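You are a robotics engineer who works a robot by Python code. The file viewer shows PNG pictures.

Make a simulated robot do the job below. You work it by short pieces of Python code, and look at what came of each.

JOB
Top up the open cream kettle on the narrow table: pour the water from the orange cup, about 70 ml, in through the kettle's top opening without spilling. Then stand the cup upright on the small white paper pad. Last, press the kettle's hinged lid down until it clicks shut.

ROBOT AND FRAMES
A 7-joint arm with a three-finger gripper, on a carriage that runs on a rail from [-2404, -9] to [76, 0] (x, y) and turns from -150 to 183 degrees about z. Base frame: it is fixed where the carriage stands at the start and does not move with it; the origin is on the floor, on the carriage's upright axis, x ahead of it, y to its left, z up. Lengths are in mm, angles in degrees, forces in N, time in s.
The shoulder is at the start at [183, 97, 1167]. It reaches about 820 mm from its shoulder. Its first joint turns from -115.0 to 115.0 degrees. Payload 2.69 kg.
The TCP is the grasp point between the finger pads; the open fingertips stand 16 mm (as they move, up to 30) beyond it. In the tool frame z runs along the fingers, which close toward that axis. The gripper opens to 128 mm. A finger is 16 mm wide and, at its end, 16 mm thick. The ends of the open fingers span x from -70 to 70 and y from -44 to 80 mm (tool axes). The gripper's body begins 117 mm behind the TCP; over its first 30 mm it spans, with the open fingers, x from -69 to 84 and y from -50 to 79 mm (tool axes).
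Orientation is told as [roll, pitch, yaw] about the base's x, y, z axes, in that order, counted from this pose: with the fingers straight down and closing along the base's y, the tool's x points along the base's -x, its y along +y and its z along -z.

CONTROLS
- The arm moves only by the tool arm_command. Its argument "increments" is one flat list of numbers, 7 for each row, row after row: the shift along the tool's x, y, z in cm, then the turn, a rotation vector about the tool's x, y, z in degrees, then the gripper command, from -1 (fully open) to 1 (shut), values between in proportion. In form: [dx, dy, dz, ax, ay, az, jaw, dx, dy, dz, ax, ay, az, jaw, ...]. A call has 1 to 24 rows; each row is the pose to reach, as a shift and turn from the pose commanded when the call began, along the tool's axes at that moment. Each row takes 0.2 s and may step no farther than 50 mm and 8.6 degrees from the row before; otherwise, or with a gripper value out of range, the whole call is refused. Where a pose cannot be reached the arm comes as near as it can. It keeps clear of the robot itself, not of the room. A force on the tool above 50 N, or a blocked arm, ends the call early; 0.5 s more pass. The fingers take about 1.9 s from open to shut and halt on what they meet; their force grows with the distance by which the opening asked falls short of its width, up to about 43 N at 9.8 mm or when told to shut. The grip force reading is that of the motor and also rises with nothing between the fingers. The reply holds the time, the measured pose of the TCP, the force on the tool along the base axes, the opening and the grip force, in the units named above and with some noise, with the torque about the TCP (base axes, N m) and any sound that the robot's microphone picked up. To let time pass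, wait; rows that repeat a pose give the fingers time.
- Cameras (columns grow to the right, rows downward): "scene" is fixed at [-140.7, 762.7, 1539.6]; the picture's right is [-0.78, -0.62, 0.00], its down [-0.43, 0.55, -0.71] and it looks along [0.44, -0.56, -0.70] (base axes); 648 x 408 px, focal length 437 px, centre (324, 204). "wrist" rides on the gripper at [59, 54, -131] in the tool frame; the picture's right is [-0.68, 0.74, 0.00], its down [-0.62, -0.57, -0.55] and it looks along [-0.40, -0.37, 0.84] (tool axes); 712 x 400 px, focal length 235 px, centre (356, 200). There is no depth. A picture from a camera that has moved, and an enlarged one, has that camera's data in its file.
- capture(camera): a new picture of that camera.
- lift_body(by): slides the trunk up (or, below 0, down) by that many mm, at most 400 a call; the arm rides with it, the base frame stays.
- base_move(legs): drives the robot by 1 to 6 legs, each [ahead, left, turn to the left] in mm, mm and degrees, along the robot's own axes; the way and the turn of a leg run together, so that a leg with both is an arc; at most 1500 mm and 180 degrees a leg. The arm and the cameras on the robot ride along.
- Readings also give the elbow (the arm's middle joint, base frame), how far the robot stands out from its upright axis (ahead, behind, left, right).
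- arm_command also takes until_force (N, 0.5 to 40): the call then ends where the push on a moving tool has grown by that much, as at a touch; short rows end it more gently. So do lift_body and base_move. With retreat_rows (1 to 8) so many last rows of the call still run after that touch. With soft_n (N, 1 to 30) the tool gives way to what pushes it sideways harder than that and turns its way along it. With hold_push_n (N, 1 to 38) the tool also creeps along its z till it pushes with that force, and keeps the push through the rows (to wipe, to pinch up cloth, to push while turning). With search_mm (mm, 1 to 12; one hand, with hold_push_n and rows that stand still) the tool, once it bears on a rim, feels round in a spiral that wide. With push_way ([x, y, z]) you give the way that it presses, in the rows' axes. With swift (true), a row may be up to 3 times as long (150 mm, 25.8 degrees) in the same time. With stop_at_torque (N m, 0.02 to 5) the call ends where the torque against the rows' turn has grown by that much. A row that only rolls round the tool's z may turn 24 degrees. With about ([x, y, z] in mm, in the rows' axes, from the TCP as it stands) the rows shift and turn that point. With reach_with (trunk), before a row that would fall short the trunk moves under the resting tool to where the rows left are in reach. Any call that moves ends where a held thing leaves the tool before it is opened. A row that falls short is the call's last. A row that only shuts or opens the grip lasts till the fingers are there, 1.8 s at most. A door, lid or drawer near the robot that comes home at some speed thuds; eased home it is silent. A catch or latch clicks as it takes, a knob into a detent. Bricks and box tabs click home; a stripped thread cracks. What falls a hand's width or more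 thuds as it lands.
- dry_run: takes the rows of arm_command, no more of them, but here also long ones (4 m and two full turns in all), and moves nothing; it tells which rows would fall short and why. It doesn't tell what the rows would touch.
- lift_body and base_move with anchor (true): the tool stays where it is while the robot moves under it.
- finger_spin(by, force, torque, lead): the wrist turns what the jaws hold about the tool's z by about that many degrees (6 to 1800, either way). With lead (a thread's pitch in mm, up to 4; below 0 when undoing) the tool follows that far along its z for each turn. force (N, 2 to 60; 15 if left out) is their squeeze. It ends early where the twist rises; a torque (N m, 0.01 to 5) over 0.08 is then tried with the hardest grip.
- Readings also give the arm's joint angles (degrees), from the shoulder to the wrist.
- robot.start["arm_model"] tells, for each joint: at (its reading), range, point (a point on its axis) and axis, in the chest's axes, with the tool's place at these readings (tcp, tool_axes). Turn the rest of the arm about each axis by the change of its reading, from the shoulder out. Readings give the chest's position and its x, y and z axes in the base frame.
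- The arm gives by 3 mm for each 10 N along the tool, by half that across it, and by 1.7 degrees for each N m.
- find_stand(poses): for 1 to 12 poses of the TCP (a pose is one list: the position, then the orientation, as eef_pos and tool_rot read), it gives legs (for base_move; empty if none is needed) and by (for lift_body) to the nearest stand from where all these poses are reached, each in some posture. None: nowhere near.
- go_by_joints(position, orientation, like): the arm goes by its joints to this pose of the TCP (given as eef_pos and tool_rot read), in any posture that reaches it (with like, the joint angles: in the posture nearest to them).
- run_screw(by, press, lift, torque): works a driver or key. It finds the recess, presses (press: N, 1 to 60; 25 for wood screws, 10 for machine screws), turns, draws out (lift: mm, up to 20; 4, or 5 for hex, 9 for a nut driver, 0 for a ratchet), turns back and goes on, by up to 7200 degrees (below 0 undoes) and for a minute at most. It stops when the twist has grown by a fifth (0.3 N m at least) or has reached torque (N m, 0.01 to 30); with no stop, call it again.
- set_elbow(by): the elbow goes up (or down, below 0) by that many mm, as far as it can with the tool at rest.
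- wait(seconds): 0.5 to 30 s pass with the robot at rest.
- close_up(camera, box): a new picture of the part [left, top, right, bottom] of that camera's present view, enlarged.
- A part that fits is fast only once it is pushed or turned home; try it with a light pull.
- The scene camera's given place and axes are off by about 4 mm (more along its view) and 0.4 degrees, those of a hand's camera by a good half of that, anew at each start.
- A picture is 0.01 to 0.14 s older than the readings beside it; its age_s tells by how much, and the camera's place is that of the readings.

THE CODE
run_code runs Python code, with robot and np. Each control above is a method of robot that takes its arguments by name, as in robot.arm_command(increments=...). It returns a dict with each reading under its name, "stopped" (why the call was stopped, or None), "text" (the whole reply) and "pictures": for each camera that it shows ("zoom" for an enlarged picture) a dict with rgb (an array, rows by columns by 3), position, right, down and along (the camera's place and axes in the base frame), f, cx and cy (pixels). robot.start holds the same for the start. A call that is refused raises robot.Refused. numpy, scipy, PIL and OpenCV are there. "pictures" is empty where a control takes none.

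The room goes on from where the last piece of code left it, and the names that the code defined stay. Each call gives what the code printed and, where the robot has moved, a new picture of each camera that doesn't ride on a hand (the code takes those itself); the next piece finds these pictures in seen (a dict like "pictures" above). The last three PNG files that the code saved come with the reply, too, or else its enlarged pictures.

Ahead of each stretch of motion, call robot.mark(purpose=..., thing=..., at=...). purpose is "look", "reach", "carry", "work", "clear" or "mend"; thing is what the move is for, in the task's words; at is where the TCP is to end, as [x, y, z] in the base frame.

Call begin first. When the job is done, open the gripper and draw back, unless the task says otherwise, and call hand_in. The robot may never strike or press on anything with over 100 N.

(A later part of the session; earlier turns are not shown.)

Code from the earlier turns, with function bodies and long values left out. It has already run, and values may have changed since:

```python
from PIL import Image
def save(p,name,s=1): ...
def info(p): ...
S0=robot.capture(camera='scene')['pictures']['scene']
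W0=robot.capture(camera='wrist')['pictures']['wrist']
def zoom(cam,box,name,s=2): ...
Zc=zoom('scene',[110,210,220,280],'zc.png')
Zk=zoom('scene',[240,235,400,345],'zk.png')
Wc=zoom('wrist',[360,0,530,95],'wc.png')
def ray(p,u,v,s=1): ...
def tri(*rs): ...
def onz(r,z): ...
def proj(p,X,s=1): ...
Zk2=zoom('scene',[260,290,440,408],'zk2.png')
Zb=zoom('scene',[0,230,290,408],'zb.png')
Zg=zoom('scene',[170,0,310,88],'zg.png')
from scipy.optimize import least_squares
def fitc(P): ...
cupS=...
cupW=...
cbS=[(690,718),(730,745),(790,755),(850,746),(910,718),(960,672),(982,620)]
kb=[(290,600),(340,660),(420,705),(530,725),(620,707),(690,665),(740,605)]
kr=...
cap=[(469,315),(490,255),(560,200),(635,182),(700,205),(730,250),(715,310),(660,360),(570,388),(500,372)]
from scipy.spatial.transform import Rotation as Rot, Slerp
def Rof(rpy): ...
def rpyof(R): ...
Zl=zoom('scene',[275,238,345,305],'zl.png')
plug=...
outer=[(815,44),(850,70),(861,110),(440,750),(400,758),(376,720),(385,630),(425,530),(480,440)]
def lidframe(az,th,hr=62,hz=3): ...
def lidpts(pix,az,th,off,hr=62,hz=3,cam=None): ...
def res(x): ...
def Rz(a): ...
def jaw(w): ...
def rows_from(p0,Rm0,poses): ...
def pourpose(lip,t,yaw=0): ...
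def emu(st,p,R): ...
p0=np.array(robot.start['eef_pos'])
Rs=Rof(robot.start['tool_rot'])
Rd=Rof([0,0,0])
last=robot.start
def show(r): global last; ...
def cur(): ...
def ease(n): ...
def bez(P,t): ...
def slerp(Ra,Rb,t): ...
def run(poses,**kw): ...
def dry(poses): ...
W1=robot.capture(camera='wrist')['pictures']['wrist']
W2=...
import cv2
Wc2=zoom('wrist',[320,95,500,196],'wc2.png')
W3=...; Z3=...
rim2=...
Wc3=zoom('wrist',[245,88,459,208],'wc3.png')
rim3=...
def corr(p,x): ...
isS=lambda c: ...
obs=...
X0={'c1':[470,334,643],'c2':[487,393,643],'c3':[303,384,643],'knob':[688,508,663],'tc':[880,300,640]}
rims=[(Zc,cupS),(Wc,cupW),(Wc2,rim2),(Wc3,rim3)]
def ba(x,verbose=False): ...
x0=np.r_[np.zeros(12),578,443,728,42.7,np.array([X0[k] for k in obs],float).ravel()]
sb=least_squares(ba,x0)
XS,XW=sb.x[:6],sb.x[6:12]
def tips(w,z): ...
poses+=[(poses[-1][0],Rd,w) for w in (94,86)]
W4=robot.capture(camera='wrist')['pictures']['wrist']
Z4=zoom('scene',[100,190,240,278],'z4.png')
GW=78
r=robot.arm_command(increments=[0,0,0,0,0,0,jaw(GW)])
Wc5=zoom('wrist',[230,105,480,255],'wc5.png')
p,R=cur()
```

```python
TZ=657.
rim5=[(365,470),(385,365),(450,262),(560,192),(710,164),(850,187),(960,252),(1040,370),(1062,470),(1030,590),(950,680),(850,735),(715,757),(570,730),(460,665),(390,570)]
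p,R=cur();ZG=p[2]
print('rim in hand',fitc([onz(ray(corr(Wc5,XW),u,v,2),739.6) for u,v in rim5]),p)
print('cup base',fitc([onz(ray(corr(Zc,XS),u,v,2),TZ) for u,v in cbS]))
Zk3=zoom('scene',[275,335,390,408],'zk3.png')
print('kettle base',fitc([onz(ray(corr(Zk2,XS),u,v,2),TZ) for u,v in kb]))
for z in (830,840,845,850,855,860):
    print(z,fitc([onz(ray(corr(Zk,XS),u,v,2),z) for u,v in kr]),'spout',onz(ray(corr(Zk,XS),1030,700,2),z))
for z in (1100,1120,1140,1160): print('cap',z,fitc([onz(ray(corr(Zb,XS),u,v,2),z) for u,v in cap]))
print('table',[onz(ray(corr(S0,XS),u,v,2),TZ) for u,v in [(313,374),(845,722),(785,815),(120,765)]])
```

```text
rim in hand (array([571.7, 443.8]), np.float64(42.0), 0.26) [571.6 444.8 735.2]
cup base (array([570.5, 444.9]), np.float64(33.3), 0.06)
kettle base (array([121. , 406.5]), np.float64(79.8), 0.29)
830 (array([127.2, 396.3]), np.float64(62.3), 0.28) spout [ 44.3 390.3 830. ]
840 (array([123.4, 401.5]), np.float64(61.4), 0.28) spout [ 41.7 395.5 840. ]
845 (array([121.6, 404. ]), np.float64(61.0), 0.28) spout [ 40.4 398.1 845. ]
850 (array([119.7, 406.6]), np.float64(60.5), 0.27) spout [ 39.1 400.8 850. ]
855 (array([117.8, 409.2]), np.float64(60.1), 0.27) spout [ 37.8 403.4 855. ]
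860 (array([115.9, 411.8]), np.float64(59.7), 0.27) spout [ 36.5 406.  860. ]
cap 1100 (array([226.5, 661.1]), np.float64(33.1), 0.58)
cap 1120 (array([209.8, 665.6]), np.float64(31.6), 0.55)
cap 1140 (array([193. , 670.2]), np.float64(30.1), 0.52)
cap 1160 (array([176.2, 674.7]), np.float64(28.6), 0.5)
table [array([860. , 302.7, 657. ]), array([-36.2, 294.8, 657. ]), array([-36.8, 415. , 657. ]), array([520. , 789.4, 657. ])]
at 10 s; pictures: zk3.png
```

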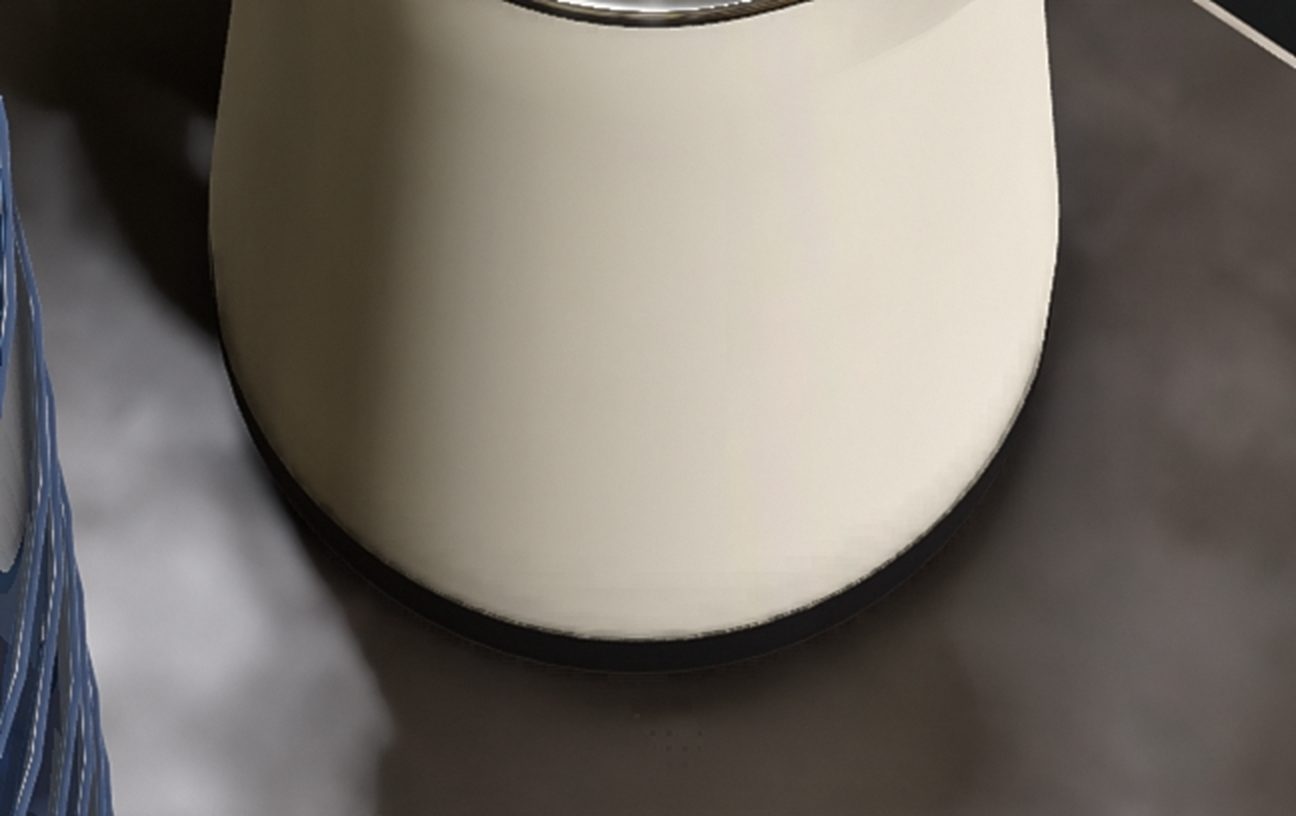

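```python
robot.mark(purpose='carry',thing='orange cup',at=[97,430,925])
p,R=cur()
poses=[(bez([p,p+[0,0,120],[520,330,930],[440,250,940]],t),Rd,GW) for t in ease(16)]
if dry(poses):
    run(poses)
    Wc6=zoom('wrist',[230,105,480,255],'wc6.png')
    if last['stopped'] is None and last['grip_width']>80:
        show(robot.base_move(legs=[[-228.5,82.7,0]]))
        W6=robot.capture(camera='wrist')['pictures']['wrist'];save(W6,'w6.png',2)
```

```text
every row is in reach
{'stopped': None, 'clock': 13.5, 'eef_pos': [439.4, 249.0, 941.3], 'tool_rot': [-0.1, -0.1, 0.0], 'contact_force': [-0.7, 0.1, -0.1], 'ft_torque': [0.03, 0.0, 0.01], 'grip_width': 80.8, 'grasp_force': 10.8, 'joint angles': [-39.9, 38.2, 0.7, 123.4, -18.0, 65.6, 4.1], 'elbow': [242.6, 172.8, 1322.0], "joints allow a turn about the tool's z of": [180.0, -200.0], 'trunk travel left (down, up)': [-654.0, 336.0], 'robot x, y, heading': [72.9, 0.2, 20.1], 'chest position': [71.4, 0.5, 1037.8]}
{'stopped': None, 'clock': 15.6, 'eef_pos': [195.0, 249.1, 942.3], 'tool_rot': [-0.2, -0.1, -0.1], 'contact_force': [0.8, 0.0, -1.8], 'ft_torque': [0.0, -0.03, -0.04], 'grip_width': 80.8, 'grasp_force': 11.6, 'joint angles': [-39.9, 38.1, 0.9, 123.2, -18.1, 65.8, 4.1], 'elbow': [-0.4, 169.4, 1322.9], 'trunk travel left (down, up)': [-653.0, 337.0], 'robot x, y, heading': [-175.5, -1.0, 20.2], 'chest position': [-174.7, -0.3, 1035.7]}
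at 16 s; pictures: scene, wc6.png, w6.png
```

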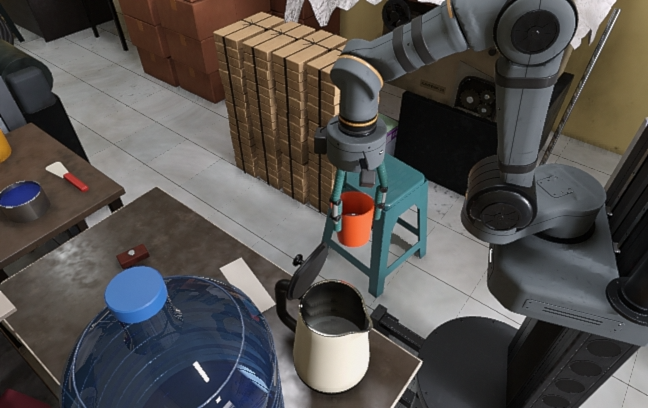

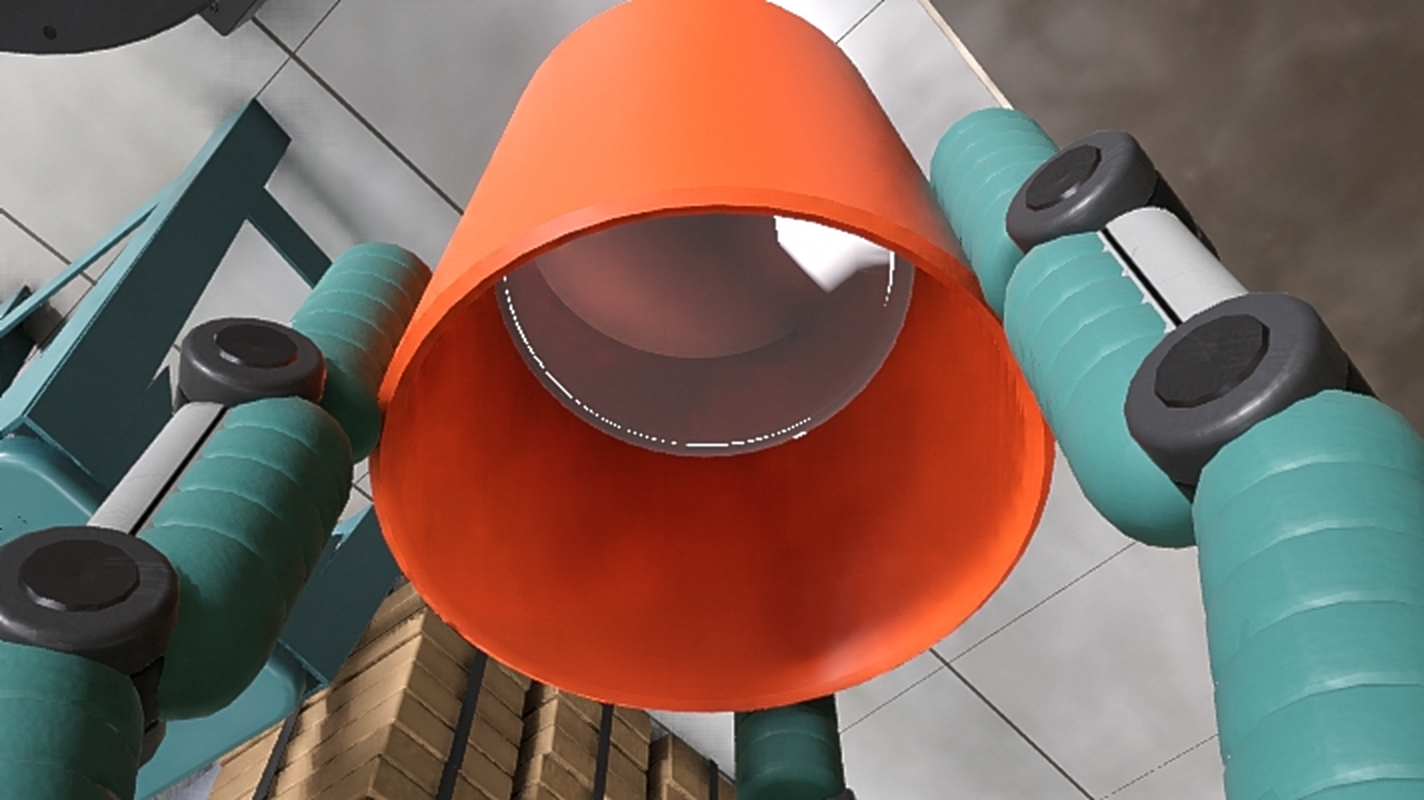

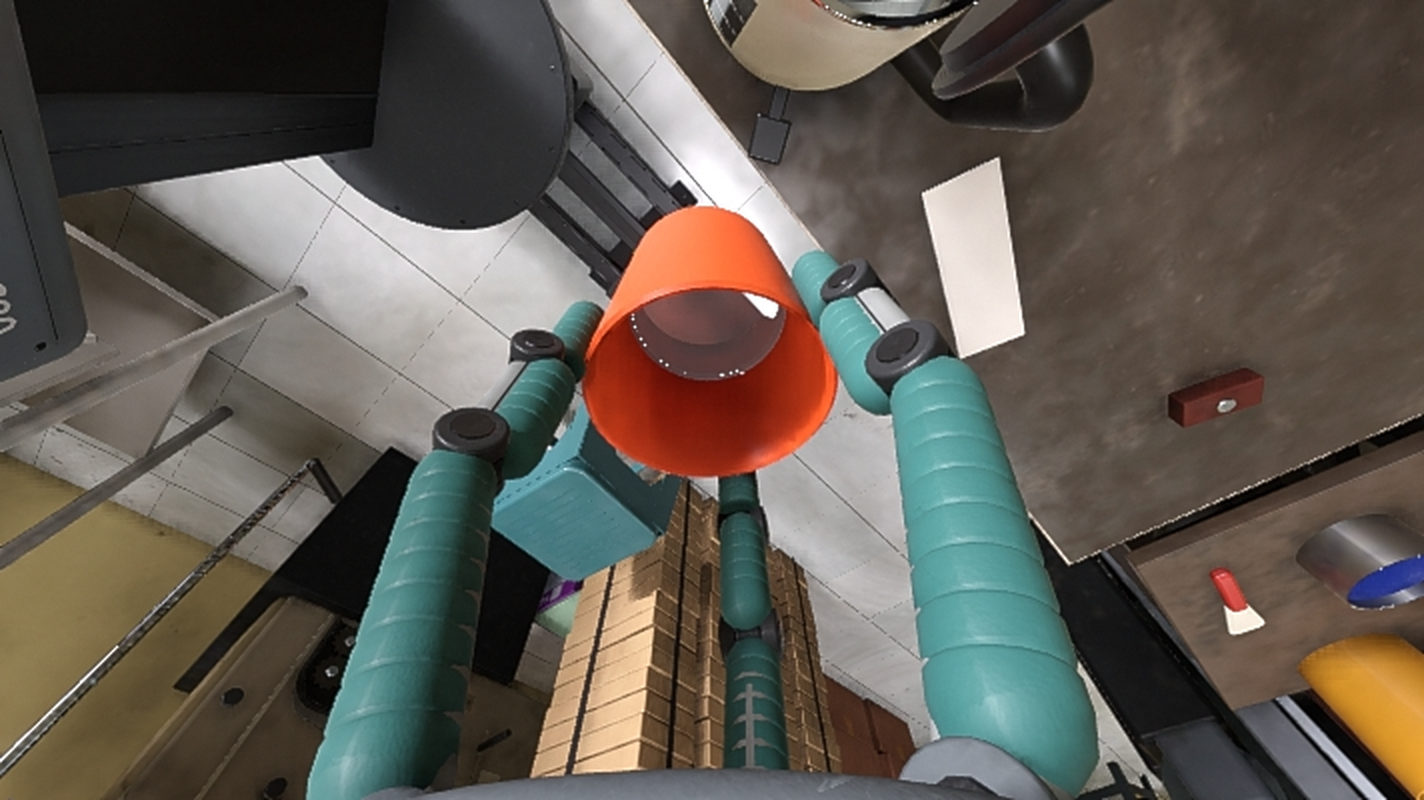

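```python
Wc7=zoom('wrist',[230,105,480,255],'wc7.png')
Wc7b=zoom('wrist',[210,90,500,253],'wc7b.png')
Z7=zoom('scene',[290,170,425,255],'z7.png')
```

```text
at 16 s; pictures: wc7.png, wc7b.png, z7.png
```

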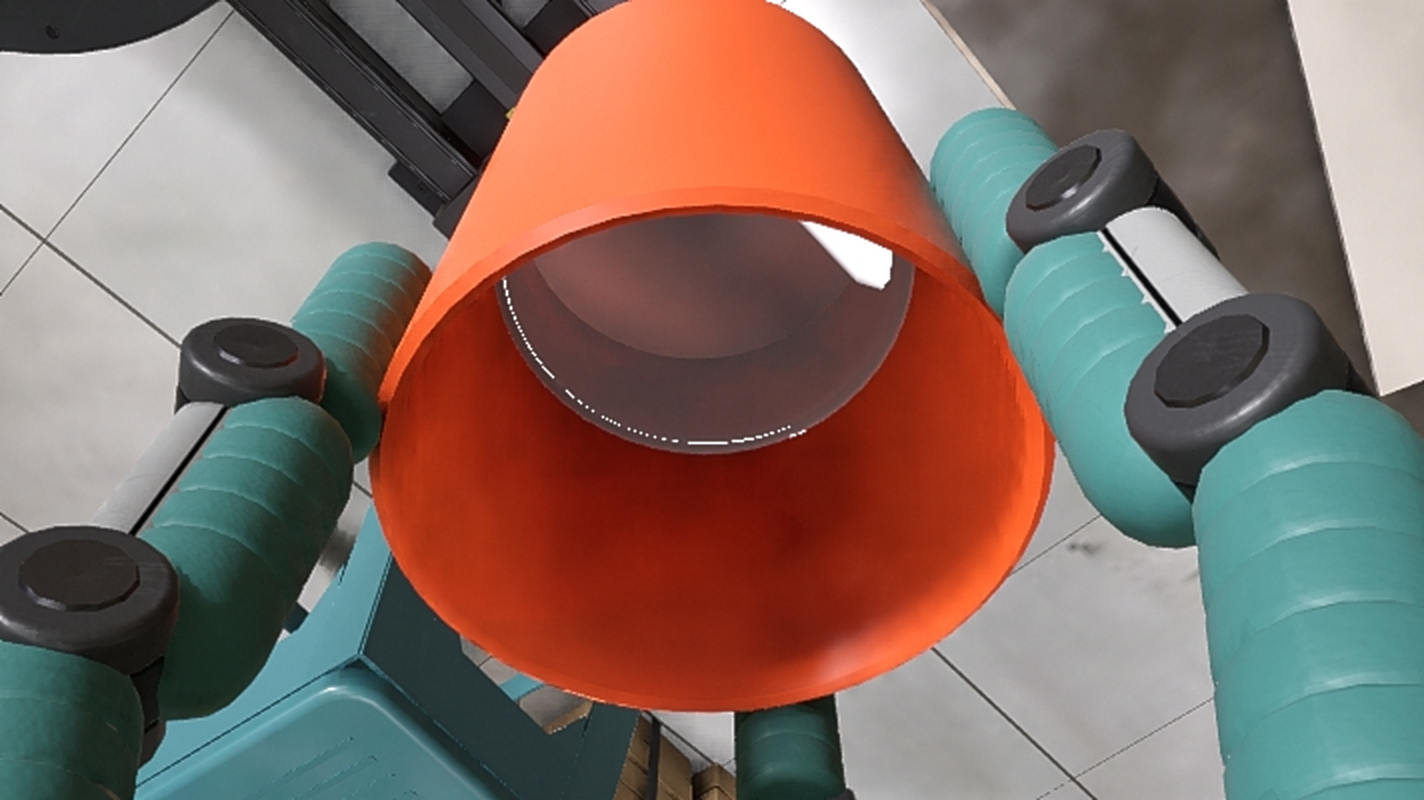

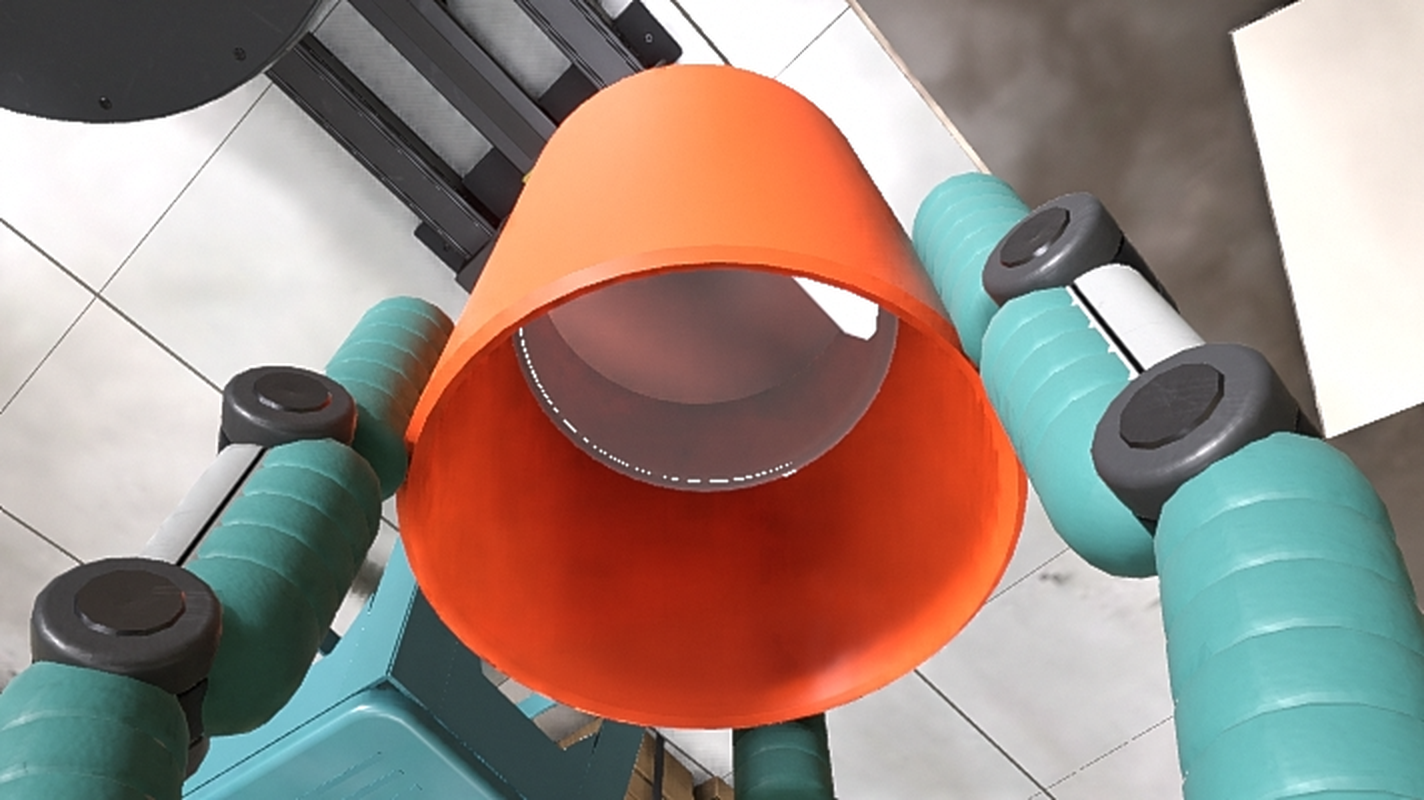

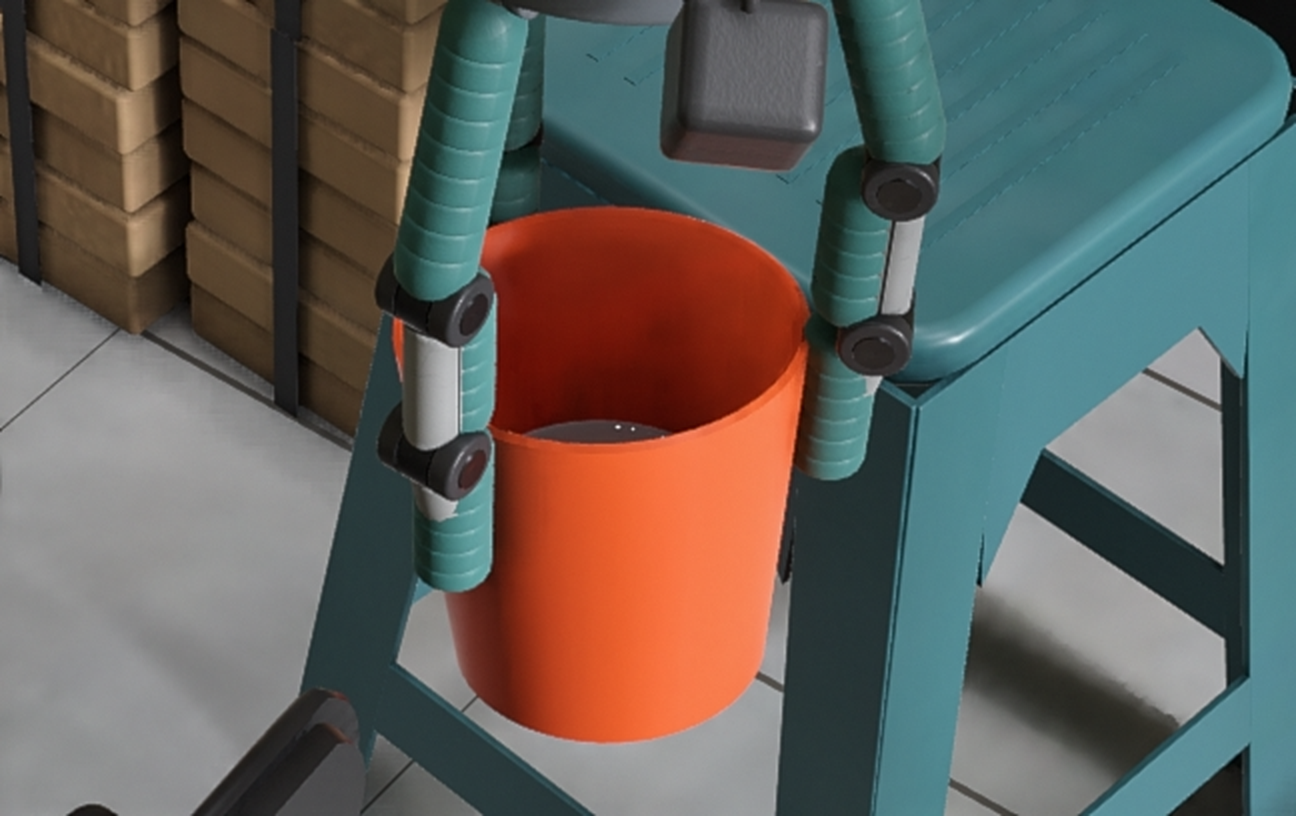

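```python
CH=82.6;CR=42.05;CB=33.3
def circ_res(cam,pts,c,a,r):
    out=[]
    for u,v in pts:
        o,d=ray(cam,u,v,2);X=o+d*((c-o)@a)/(d@a);out.append(np.linalg.norm(X-c)-r)
    return np.array(out)
def fitcup(sets):
    p,R=cur()
    def f(x):
        a=np.array([x[3],x[4],1]);a/=np.linalg.norm(a);c=p+R@x[:3];a=R@a
        return np.concatenate([circ_res(cam,pts,c+a*(CH if kind=='b' else 0),a,CB if kind=='b' else CR) for cam,kind,pts in sets])
    s=least_squares(f,[0,0,-4,0,0]);a=np.array([s.x[3],s.x[4],1]);a/=np.linalg.norm(a)
    print('rim centre',s.x[:3],'tilt',np.degrees(np.arccos(a[2])).round(1),'toward',np.degrees(np.arctan2(a[1],a[0])).round(1),'rms',np.sqrt(np.mean(s.fun**2)).round(2))
    return s.x[:3],a
r7=[(396,505),(412,420),(470,338),(570,272),(712,244),(850,270),(950,338),(1010,425),(1027,495),(1000,595),(930,665),(830,712),(700,729),(580,712),(480,660),(415,580)]
b7=[(560,122),(620,80),(695,64),(770,78),(830,120)]
rz=[(490,226),(550,210),(610,206),(700,219),(770,255),(808,320),(393,335)]
bz=[(470,688),(520,726),(605,743),(690,728),(750,688)]
fitcup([(corr(Wc7b,XW),'r',r7),(corr(Wc7b,XW),'b',b7)])
fitcup([(corr(Z7,XS),'r',rz),(corr(Z7,XS),'b',bz)])
cc,ca=fitcup([(corr(Wc7b,XW),'r',r7),(corr(Wc7b,XW),'b',b7),(corr(Z7,XS),'r',rz),(corr(Z7,XS),'b',bz)])
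print('pad',[onz(ray(corr(W6,XW),u,v,2),659.6) for u,v in [(921,193),(999,156),(1025,333),(960,358)]])
Wk7=zoom('wrist',[340,0,570,129],'wk7.png')
```

```text
rim centre [-0.5 -1.7 -0.6] tilt 8.8 toward 30.4 rms 0.49
rim centre [ 2.9  1.3 -4.4] tilt 8.7 toward 26.4 rms 0.24
rim centre [-0.1 -1.7 -0.8] tilt 9.1 toward 28.2 rms 0.7
pad [array([299.6, 383.2, 659.6]), array([316.8, 441.5, 659.6]), array([479.8, 394.2, 659.6]), array([462.8, 335.6, 659.6])]
at 16 s; pictures: wk7.png
```

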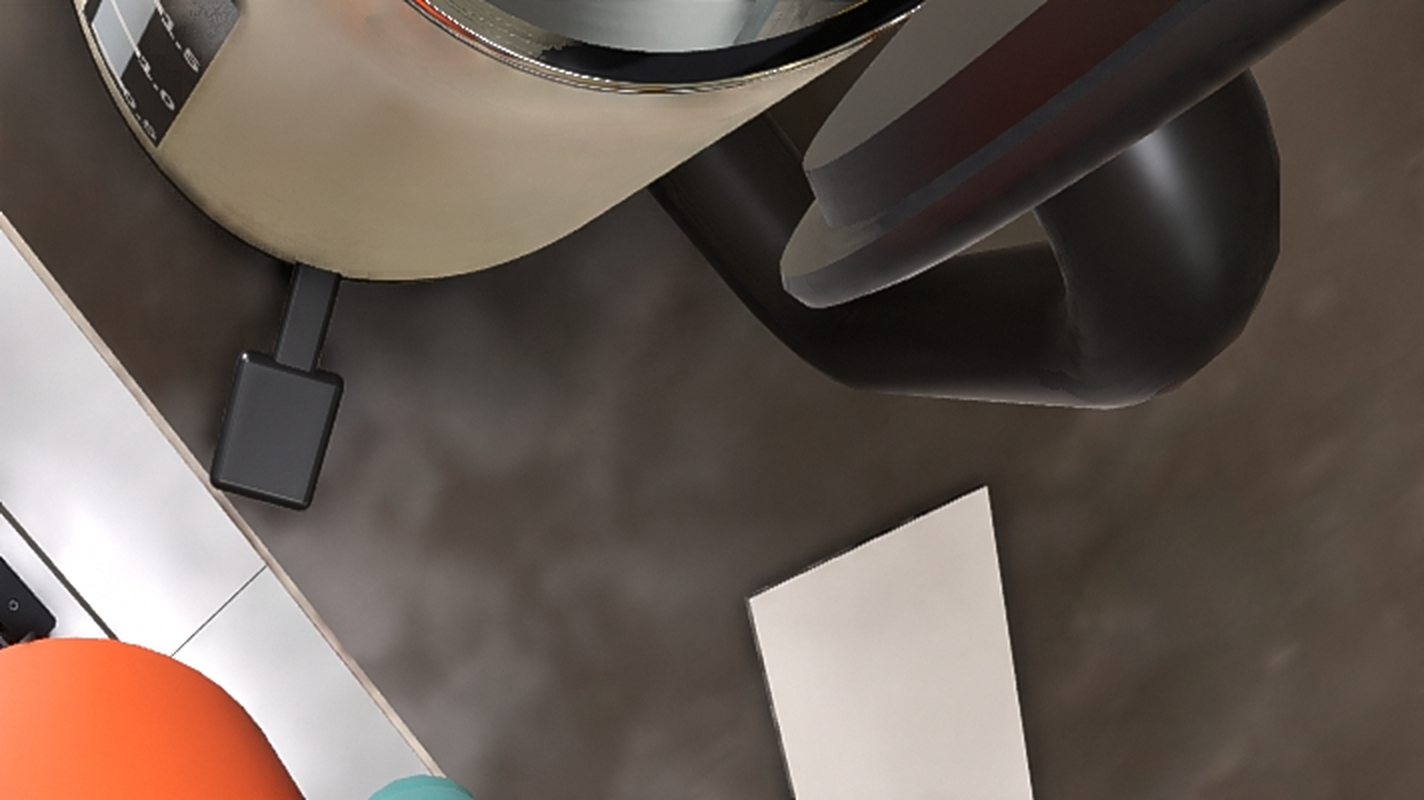

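```python
krW=[(408,2),(470,42),(560,82),(650,95),(740,86),(830,55),(900,18)]
for z in (842,845,848,851,854):
    c,r_,_=fitc([onz(ray(corr(Zk,XS),u,v,2),z) for u,v in kr])
    print(z,c,r_,np.array([np.linalg.norm(onz(ray(corr(Wk7,XW),u,v,2),z)[:2]-c)-r_ for u,v in krW]))
print('plug corner',tri(ray(corr(Zl,XS),840,112,2),ray(corr(Wk7,XW),812,172,2)))
print('lid corner',tri(ray(corr(Zl,XS),815,48,2),ray(corr(Wk7,XW),812,295,2)))
K=np.array([120.4,405.6,848.])
Zlc=corr(Zl,XS)
def res(x):
    az,th,off,rp,hr,off2,ro=x
    P=lidpts(plug,az,th,off,hr,cam=Zlc);Q=lidpts(outer,az,th,off2,hr,cam=Zlc)
    return np.r_[np.linalg.norm(P-[hr,0],axis=1)-rp,0.5*(np.linalg.norm(Q-[hr,0],axis=1)-ro),(az-4.5)*0.3,(hr-62)*0.1,(ro-60)*0.3]
s=least_squares(res,[5,80,-8,55,62,-2,61]);az,th,off,rp,hr,off2,ro=s.x;print(s.x)
H,e,sv,n=lidframe(az,th,hr)
q=lidpts([(840,112),(525,470)],az,th,off,hr,cam=Zlc);print(q,[H+e*a+sv*b+n*off for a,b in q])
```

```text
842 [122.7 402.5] 61.3 [-8.9 -9.  -8.  -6.9 -5.7 -4.5 -3.5]
845 [121.6 404. ] 61.0 [-6.3 -6.3 -5.4 -4.6 -3.7 -2.9 -2.3]
848 [120.4 405.6] 60.7 [-3.6 -3.6 -2.8 -2.2 -1.6 -1.3 -1. ]
851 [119.3 407.1] 60.5 [-1.  -1.  -0.3  0.1  0.4  0.4  0.4]
854 [118.2 408.7] 60.2 [1.7 1.7 2.3 2.5 2.6 2.2 1.9]
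plug corner (array([171.5, 354.5, 927.1]), [4.2, 4.2])
lid corner (array([179.1, 349.6, 930.7]), [5.1, 5.1])
[ 4.  81.9 -8.3 53.  63.8 -2.2 59.5]
[[100.2 -39.2]
 [100.5  36.9]] [array([164.6, 369.4, 949. ]), array([159.2, 445.3, 949.3])]
at 16 s; pictures: none, as the robot has not moved
```

```python
from scipy.spatial import cKDTree
K=np.array([119.3,407.1,851.])
def minrot(a):
    v=np.cross([0,0,1.],a);return Rot.from_rotvec(v/np.linalg.norm(v)*np.arccos(a[2])).as_matrix()
A_=np.radians(np.arange(0,360,6.))
def ring(r,z,c=(0,0)): return np.c_[c[0]+r*np.cos(A_),c[1]+r*np.sin(A_),np.full(len(A_),float(z))]
def cuppts(): return np.vstack([ring(CR+(CB-CR)*t,CH*t) for t in np.linspace(0,1,18)])@minrot(ca).T+cc
def handpts(w):
    P=[]
    for a in np.radians([90,210,330]):
        u=np.array([np.cos(a),np.sin(a)])
        for z in np.arange(0,32,5): P.append(ring(8,z,u*(w/2+8))[::5])
        for z in np.arange(-60,0,5): P.append(ring(13,z,u*(w/2+13))[::5])
        for t in np.linspace(0,1,12): P.append(ring(9,-55-65*t,u*((w/2+14)*(1-t)+38*t))[::5])
    for z in np.arange(-280,-116,8): P.append(ring(52,z)[::2])
    for z in np.arange(-160,-116,8): P.append(ring(22,z,(62,57))[::3]);P.append(ring(20,z,(-48,28))[::3])
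    return np.vstack(P)
def lidcloud(th):
    H,e,sv,n=lidframe(az,th,hr);P=[]
    for a in np.arange(0,112,3.):
        for b in np.arange(-60,61,3.):
            rr=np.hypot(a-hr,b)
            if rr<60:P+=[H+e*a+sv*b+n*-2,H+e*a+sv*b+n*4]
            if rr<54 and a<102:P.append(H+e*a+sv*b+n*-9)
    return np.array(P)
def mk():
    global T
    ket=np.vstack([ring(61+(K[2]-z)*0.12,z,K[:2]) for z in np.arange(K[2],660,-5)]+[ring(55,K[2],K[:2]),ring(15,K[2]+3,(52,402))])
    han=np.array([K+np.array([np.cos(np.radians(az)),np.sin(np.radians(az)),0])*r_+[0,dy,dz] for r_ in np.arange(60,135,5) for dy in(-12,0,12) for dz in np.arange(-150,1,6)])
    bot=np.vstack([ring(140,z,(190,671)) for z in np.arange(660,1080,8)])
    T={'kettle':cKDTree(np.vstack([ket,han])),'lid':cKDTree(lidcloud(th)),'bottle':cKDTree(bot)}
mk()
def clear(p,R,w=81,cup=True):
    h=handpts(w)@R.T+p;c=cuppts()@R.T+p
    return {k:(int(t.query(h)[0].min()),int(t.query(c)[0].min()) if cup else None) for k,t in T.items()}
def pp(lip,t,yaw=4):
    Q=minrot(ca);R=Rof([t,0,yaw])@Q.T
    return np.array(lip,float)-R@(cc+Q@[0,-41,0]),R,GW
for lip,t in [([130,250,935],15),([100,310,932],28),([96,370,925],40),([96,410,905],50),([96,418,887],60),([96,418,880],70),([96,418,877],85),([96,418,880],100),([96,418,884],108)]:
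    P=pp(lip,t);print(t,P[0],rpyof(P[1]),clear(P[0],P[1]))
# spill angle
g=np.mgrid[-42:42:1.,-42:42:1.,0:80:1.].reshape(3,-1).T+.5;g=g[np.hypot(g[:,0],g[:,1])<40-8.5*g[:,2]/80]
print([(t,int(((g[:,1]+40)*np.sin(np.radians(t))-g[:,2]*np.cos(np.radians(t))<0).sum()/1000)) for t in (40,50,55,60,65,70,75,80,85)])
GW=74.5
dry([pp(l,t) for l,t in [([130,250,935],15),([100,310,932],28),([96,370,925],40),([96,410,905],50),([96,418,887],60),([96,418,877],85),([96,418,884],108)]])
```

```text
15 [127.1 291.4 945.2] [10.8 -7.8  2.2] {'kettle': (72, 23), 'lid': (34, 35), 'bottle': (182, 193)}
28 [ 97.3 348.  951.2] [23.9 -7.2  0.5] {'kettle': (63, 11), 'lid': (24, 27), 'bottle': (134, 131)}
40 [ 93.7 403.2 951.7] [36.  -6.3 -0.9] {'kettle': (50, 19), 'lid': (9, 24), 'bottle': (85, 71)}
50 [ 94.  438.  937.1] [46.  -5.3 -1.9] {'kettle': (39, 14), 'lid': (9, 23), 'bottle': (56, 33)}
60 [ 94.5 440.1 923.5] [56.  -4.2 -2.8] {'kettle': (29, 13), 'lid': (11, 24), 'bottle': (57, 27)}
70 [ 94.9 433.4 919.8] [65.9 -3.  -3.4] {'kettle': (28, 16), 'lid': (12, 25), 'bottle': (68, 30)}
85 [ 95.7 422.6 919.4] [80.8 -1.  -3.9] {'kettle': (26, 25), 'lid': (13, 25), 'bottle': (87, 38)}
100 [ 96.5 411.5 922.2] [95.6  1.1 -3.9] {'kettle': (24, 32), 'lid': (13, 25), 'bottle': (94, 48)}
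108 [ 96.9 405.7 924.9] [103.6   2.2  -3.7] {'kettle': (19, 35), 'lid': (13, 24), 'bottle': (96, 53)}
[(40, 174), (50, 122), (55, 95), (60, 70), (65, 48), (70, 30), (75, 15), (80, 4), (85, 0)]
every row is in reach
at 16 s; pictures: scene
```

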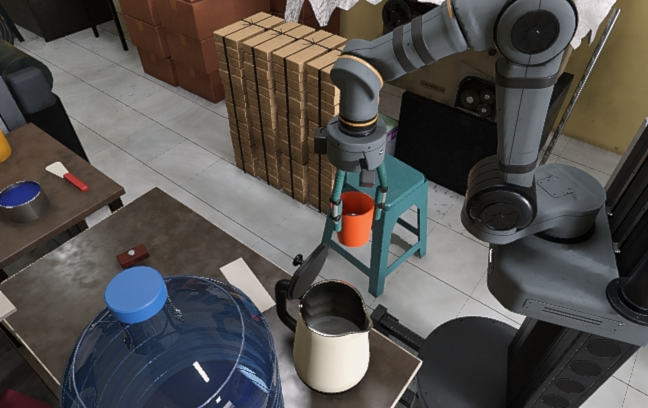

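```python
p,R=cur()
pe,Re,_=pp([93,325,938],35)
poses=[(bez([p,[110,250,965],[92,290,968],pe],t),slerp(R,Re,t),GW) for t in ease(15)]
print([min(min(v) for v in clear(a,b).values()) for a,b,_ in poses])
if dry(poses):
    run(poses)
    W8=robot.capture(camera='wrist')['pictures']['wrist'];save(W8,'w8.png',2)
    Wc8=zoom('wrist',[210,90,500,253],'wc8.png')
    Z8=zoom('scene',[260,210,450,340],'z8.png')
```

```text
[42, 42, 43, 44, 46, 48, 45, 43, 39, 32, 26, 24, 24, 23, 22]
every row is in reach
{'stopped': None, 'clock': 19.0, 'eef_pos': [89.8, 360.6, 962.3], 'tool_rot': [30.6, -6.5, -0.6], 'contact_force': [0.1, -0.5, -1.1], 'ft_torque': [-0.04, 0.01, -0.04], 'grip_width': 80.8, 'grasp_force': 23.9, 'joint angles': [-69.2, 76.4, -10.6, 140.8, 28.8, 51.8, -31.7], 'elbow': [-135.0, 174.3, 1325.1], "joints allow a turn about the tool's z of": [200.0, -140.0], 'trunk travel left (down, up)': [-653.0, 337.0], 'robot x, y, heading': [-176.0, -1.0, 20.2], 'chest position': [-175.0, -0.4, 1035.6]}
at 19 s; pictures: scene, w8.png, wc8.png, z8.png
```

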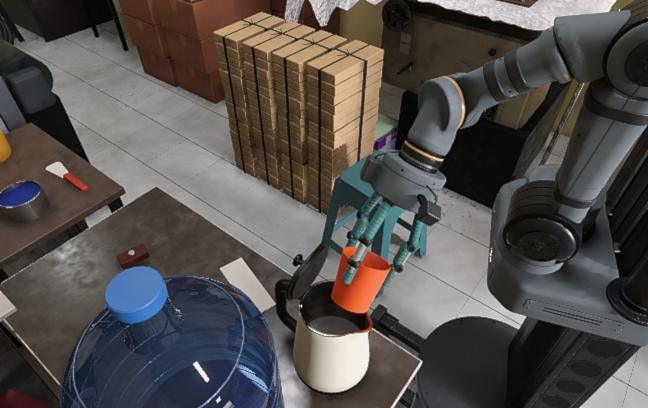

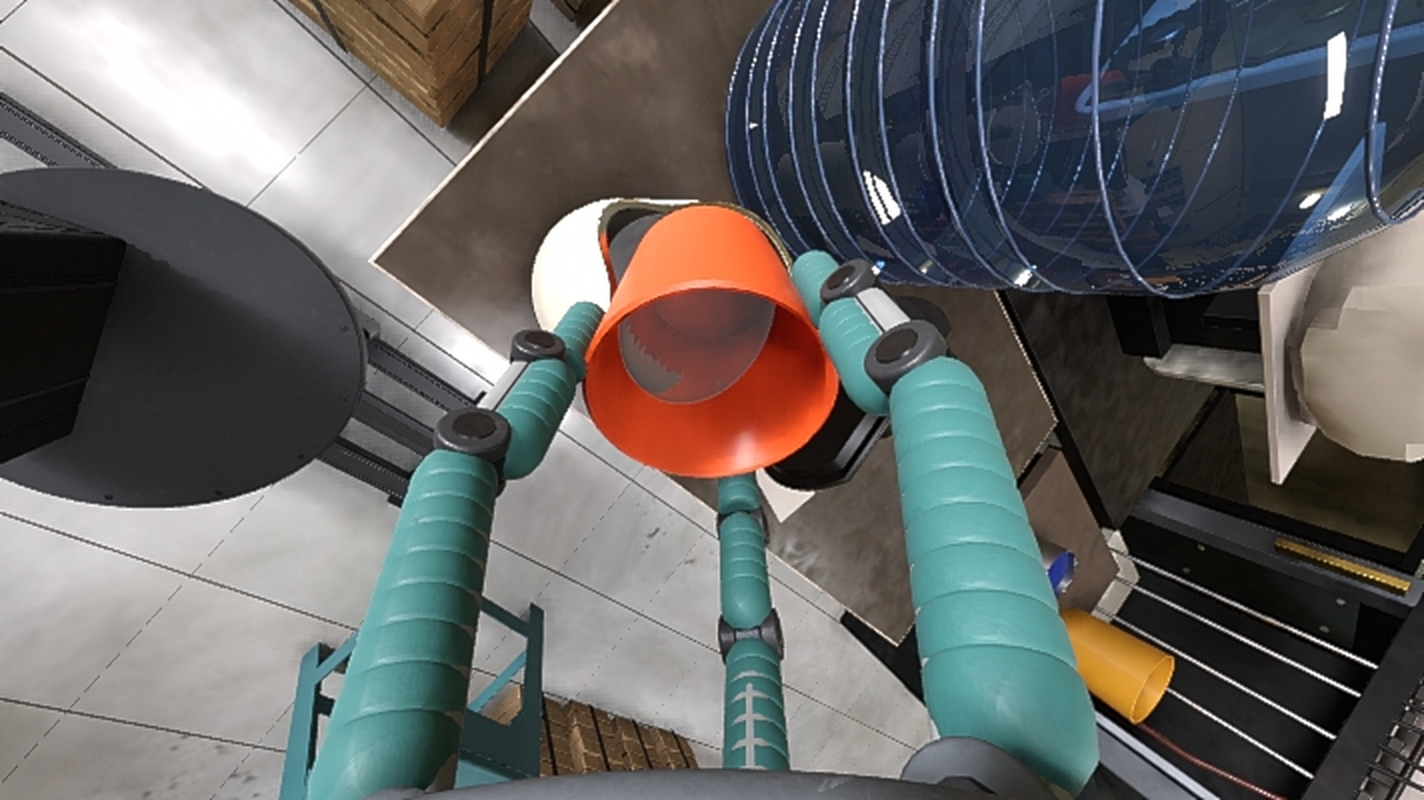

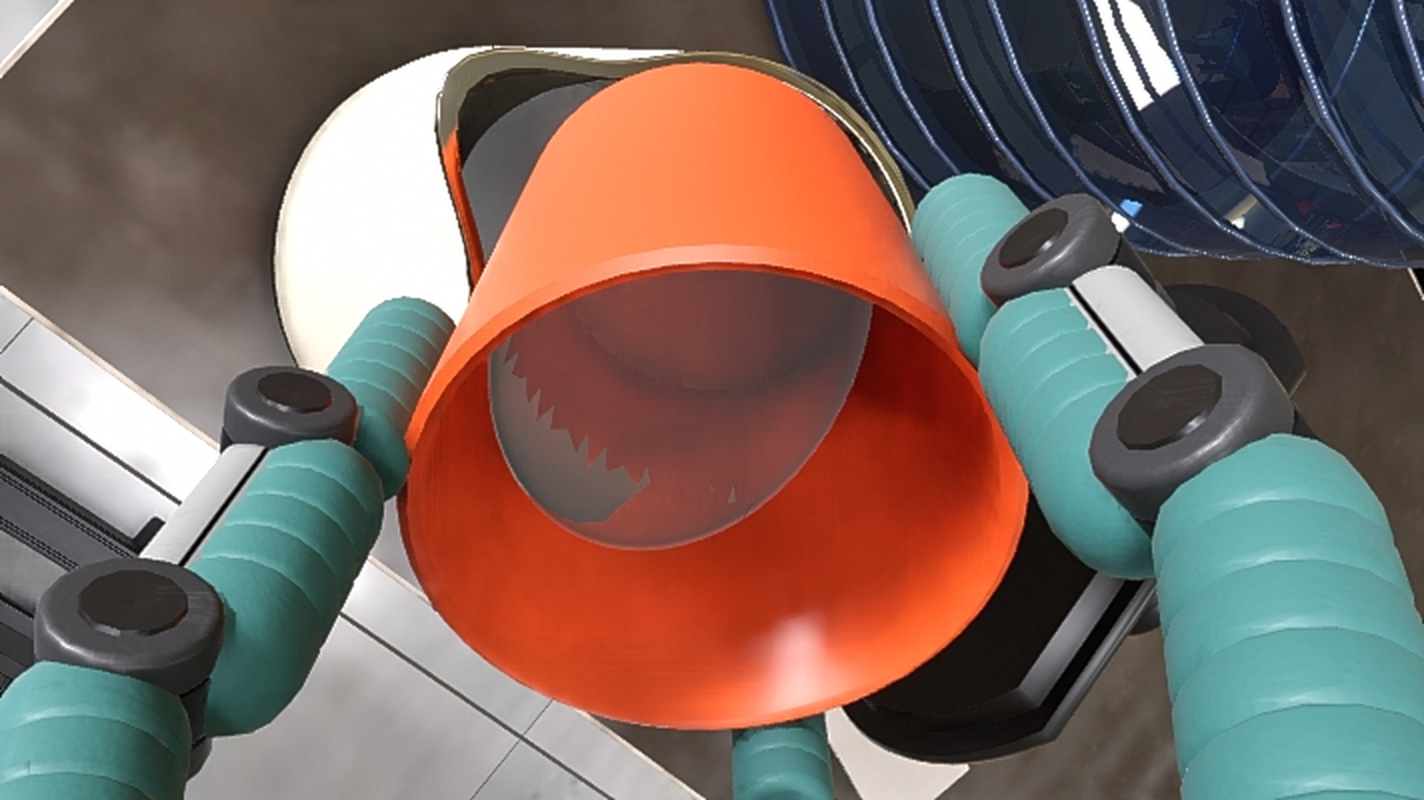

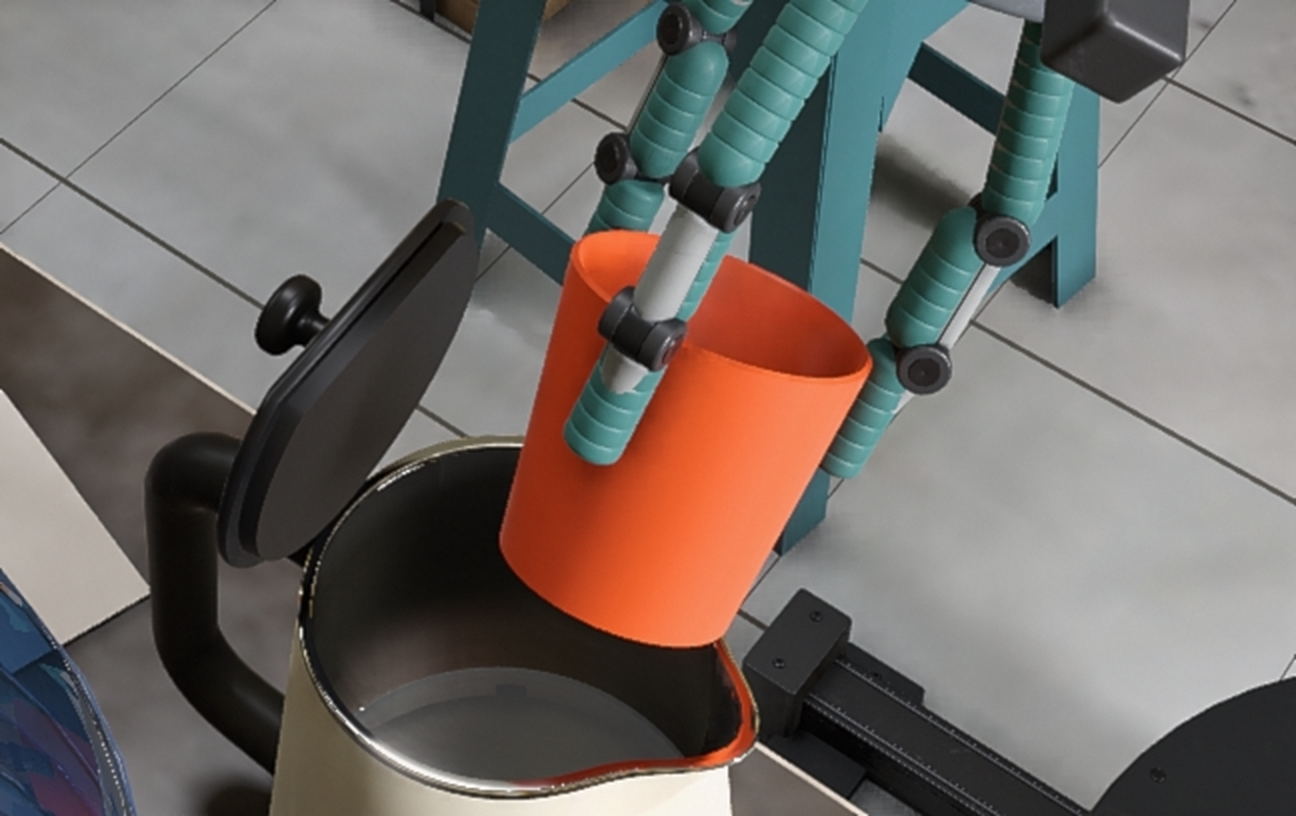

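```python
def overlay(cam,curves,name,s=2):
    im=cv2.resize(np.asarray(cam['rgb']).astype(np.uint8),None,fx=s,fy=s,interpolation=cv2.INTER_CUBIC)
    q=corr(cam,XS if isS(cam) else XW)
    for P,col in curves:
        P=P[(P-q['position'])@q['along']>10]
        for u,v in proj(q,P,s):
            if abs(u)<5000 and abs(v)<5000: cv2.circle(im,(int(round(u)),int(round(v))),2,col,-1)
    Image.fromarray(im).save(name)
def lidout(th):
    H,e,sv,n=lidframe(az,th,hr)
    return np.array([H+e*min(hr+r_*np.cos(a),cut)+sv*r_*np.sin(a)+n*o_ for a in A_ for r_,o_,cut in((59.5,-2,108),(53,-8.3,100.4))])
p,R=cur()
Q=minrot(ca)
cv=[(ring(60.5,K[2],K[:2]),(0,255,0)),(lidout(th),(255,255,0)),(np.vstack([ring(140,z,(190,671)) for z in (670,900,1000)]),(255,0,255)),((np.vstack([ring(CR,0),ring(CB,CH)])@Q.T+cc)@R.T+p,(0,255,255))]
overlay(Wc8,cv,'o1.png');overlay(Z8,cv,'o2.png');overlay(W8,cv,'o3.png')
print('plug corner',tri(ray(corr(Zl,XS),840,112,2),ray(corr(Wc8,XW),1020,688,2)))
print('lid corner',tri(ray(corr(Zl,XS),812,46,2),ray(corr(Wc8,XW),1055,737,2)))
print('table corner',tri(ray(corr(Zk2,XS),1146,491,2),ray(corr(W8,XW),369,261,2)))
```

```text
plug corner (array([161. , 373.9, 955.7]), [0.1, 0.1])
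lid corner (array([168.4, 370.9, 961.8]), [0.2, 0.2])
table corner (array([-34.7, 296.1, 657.2]), [0.9, 0.9])
at 19 s; pictures: o1.png, o2.png, o3.png
```

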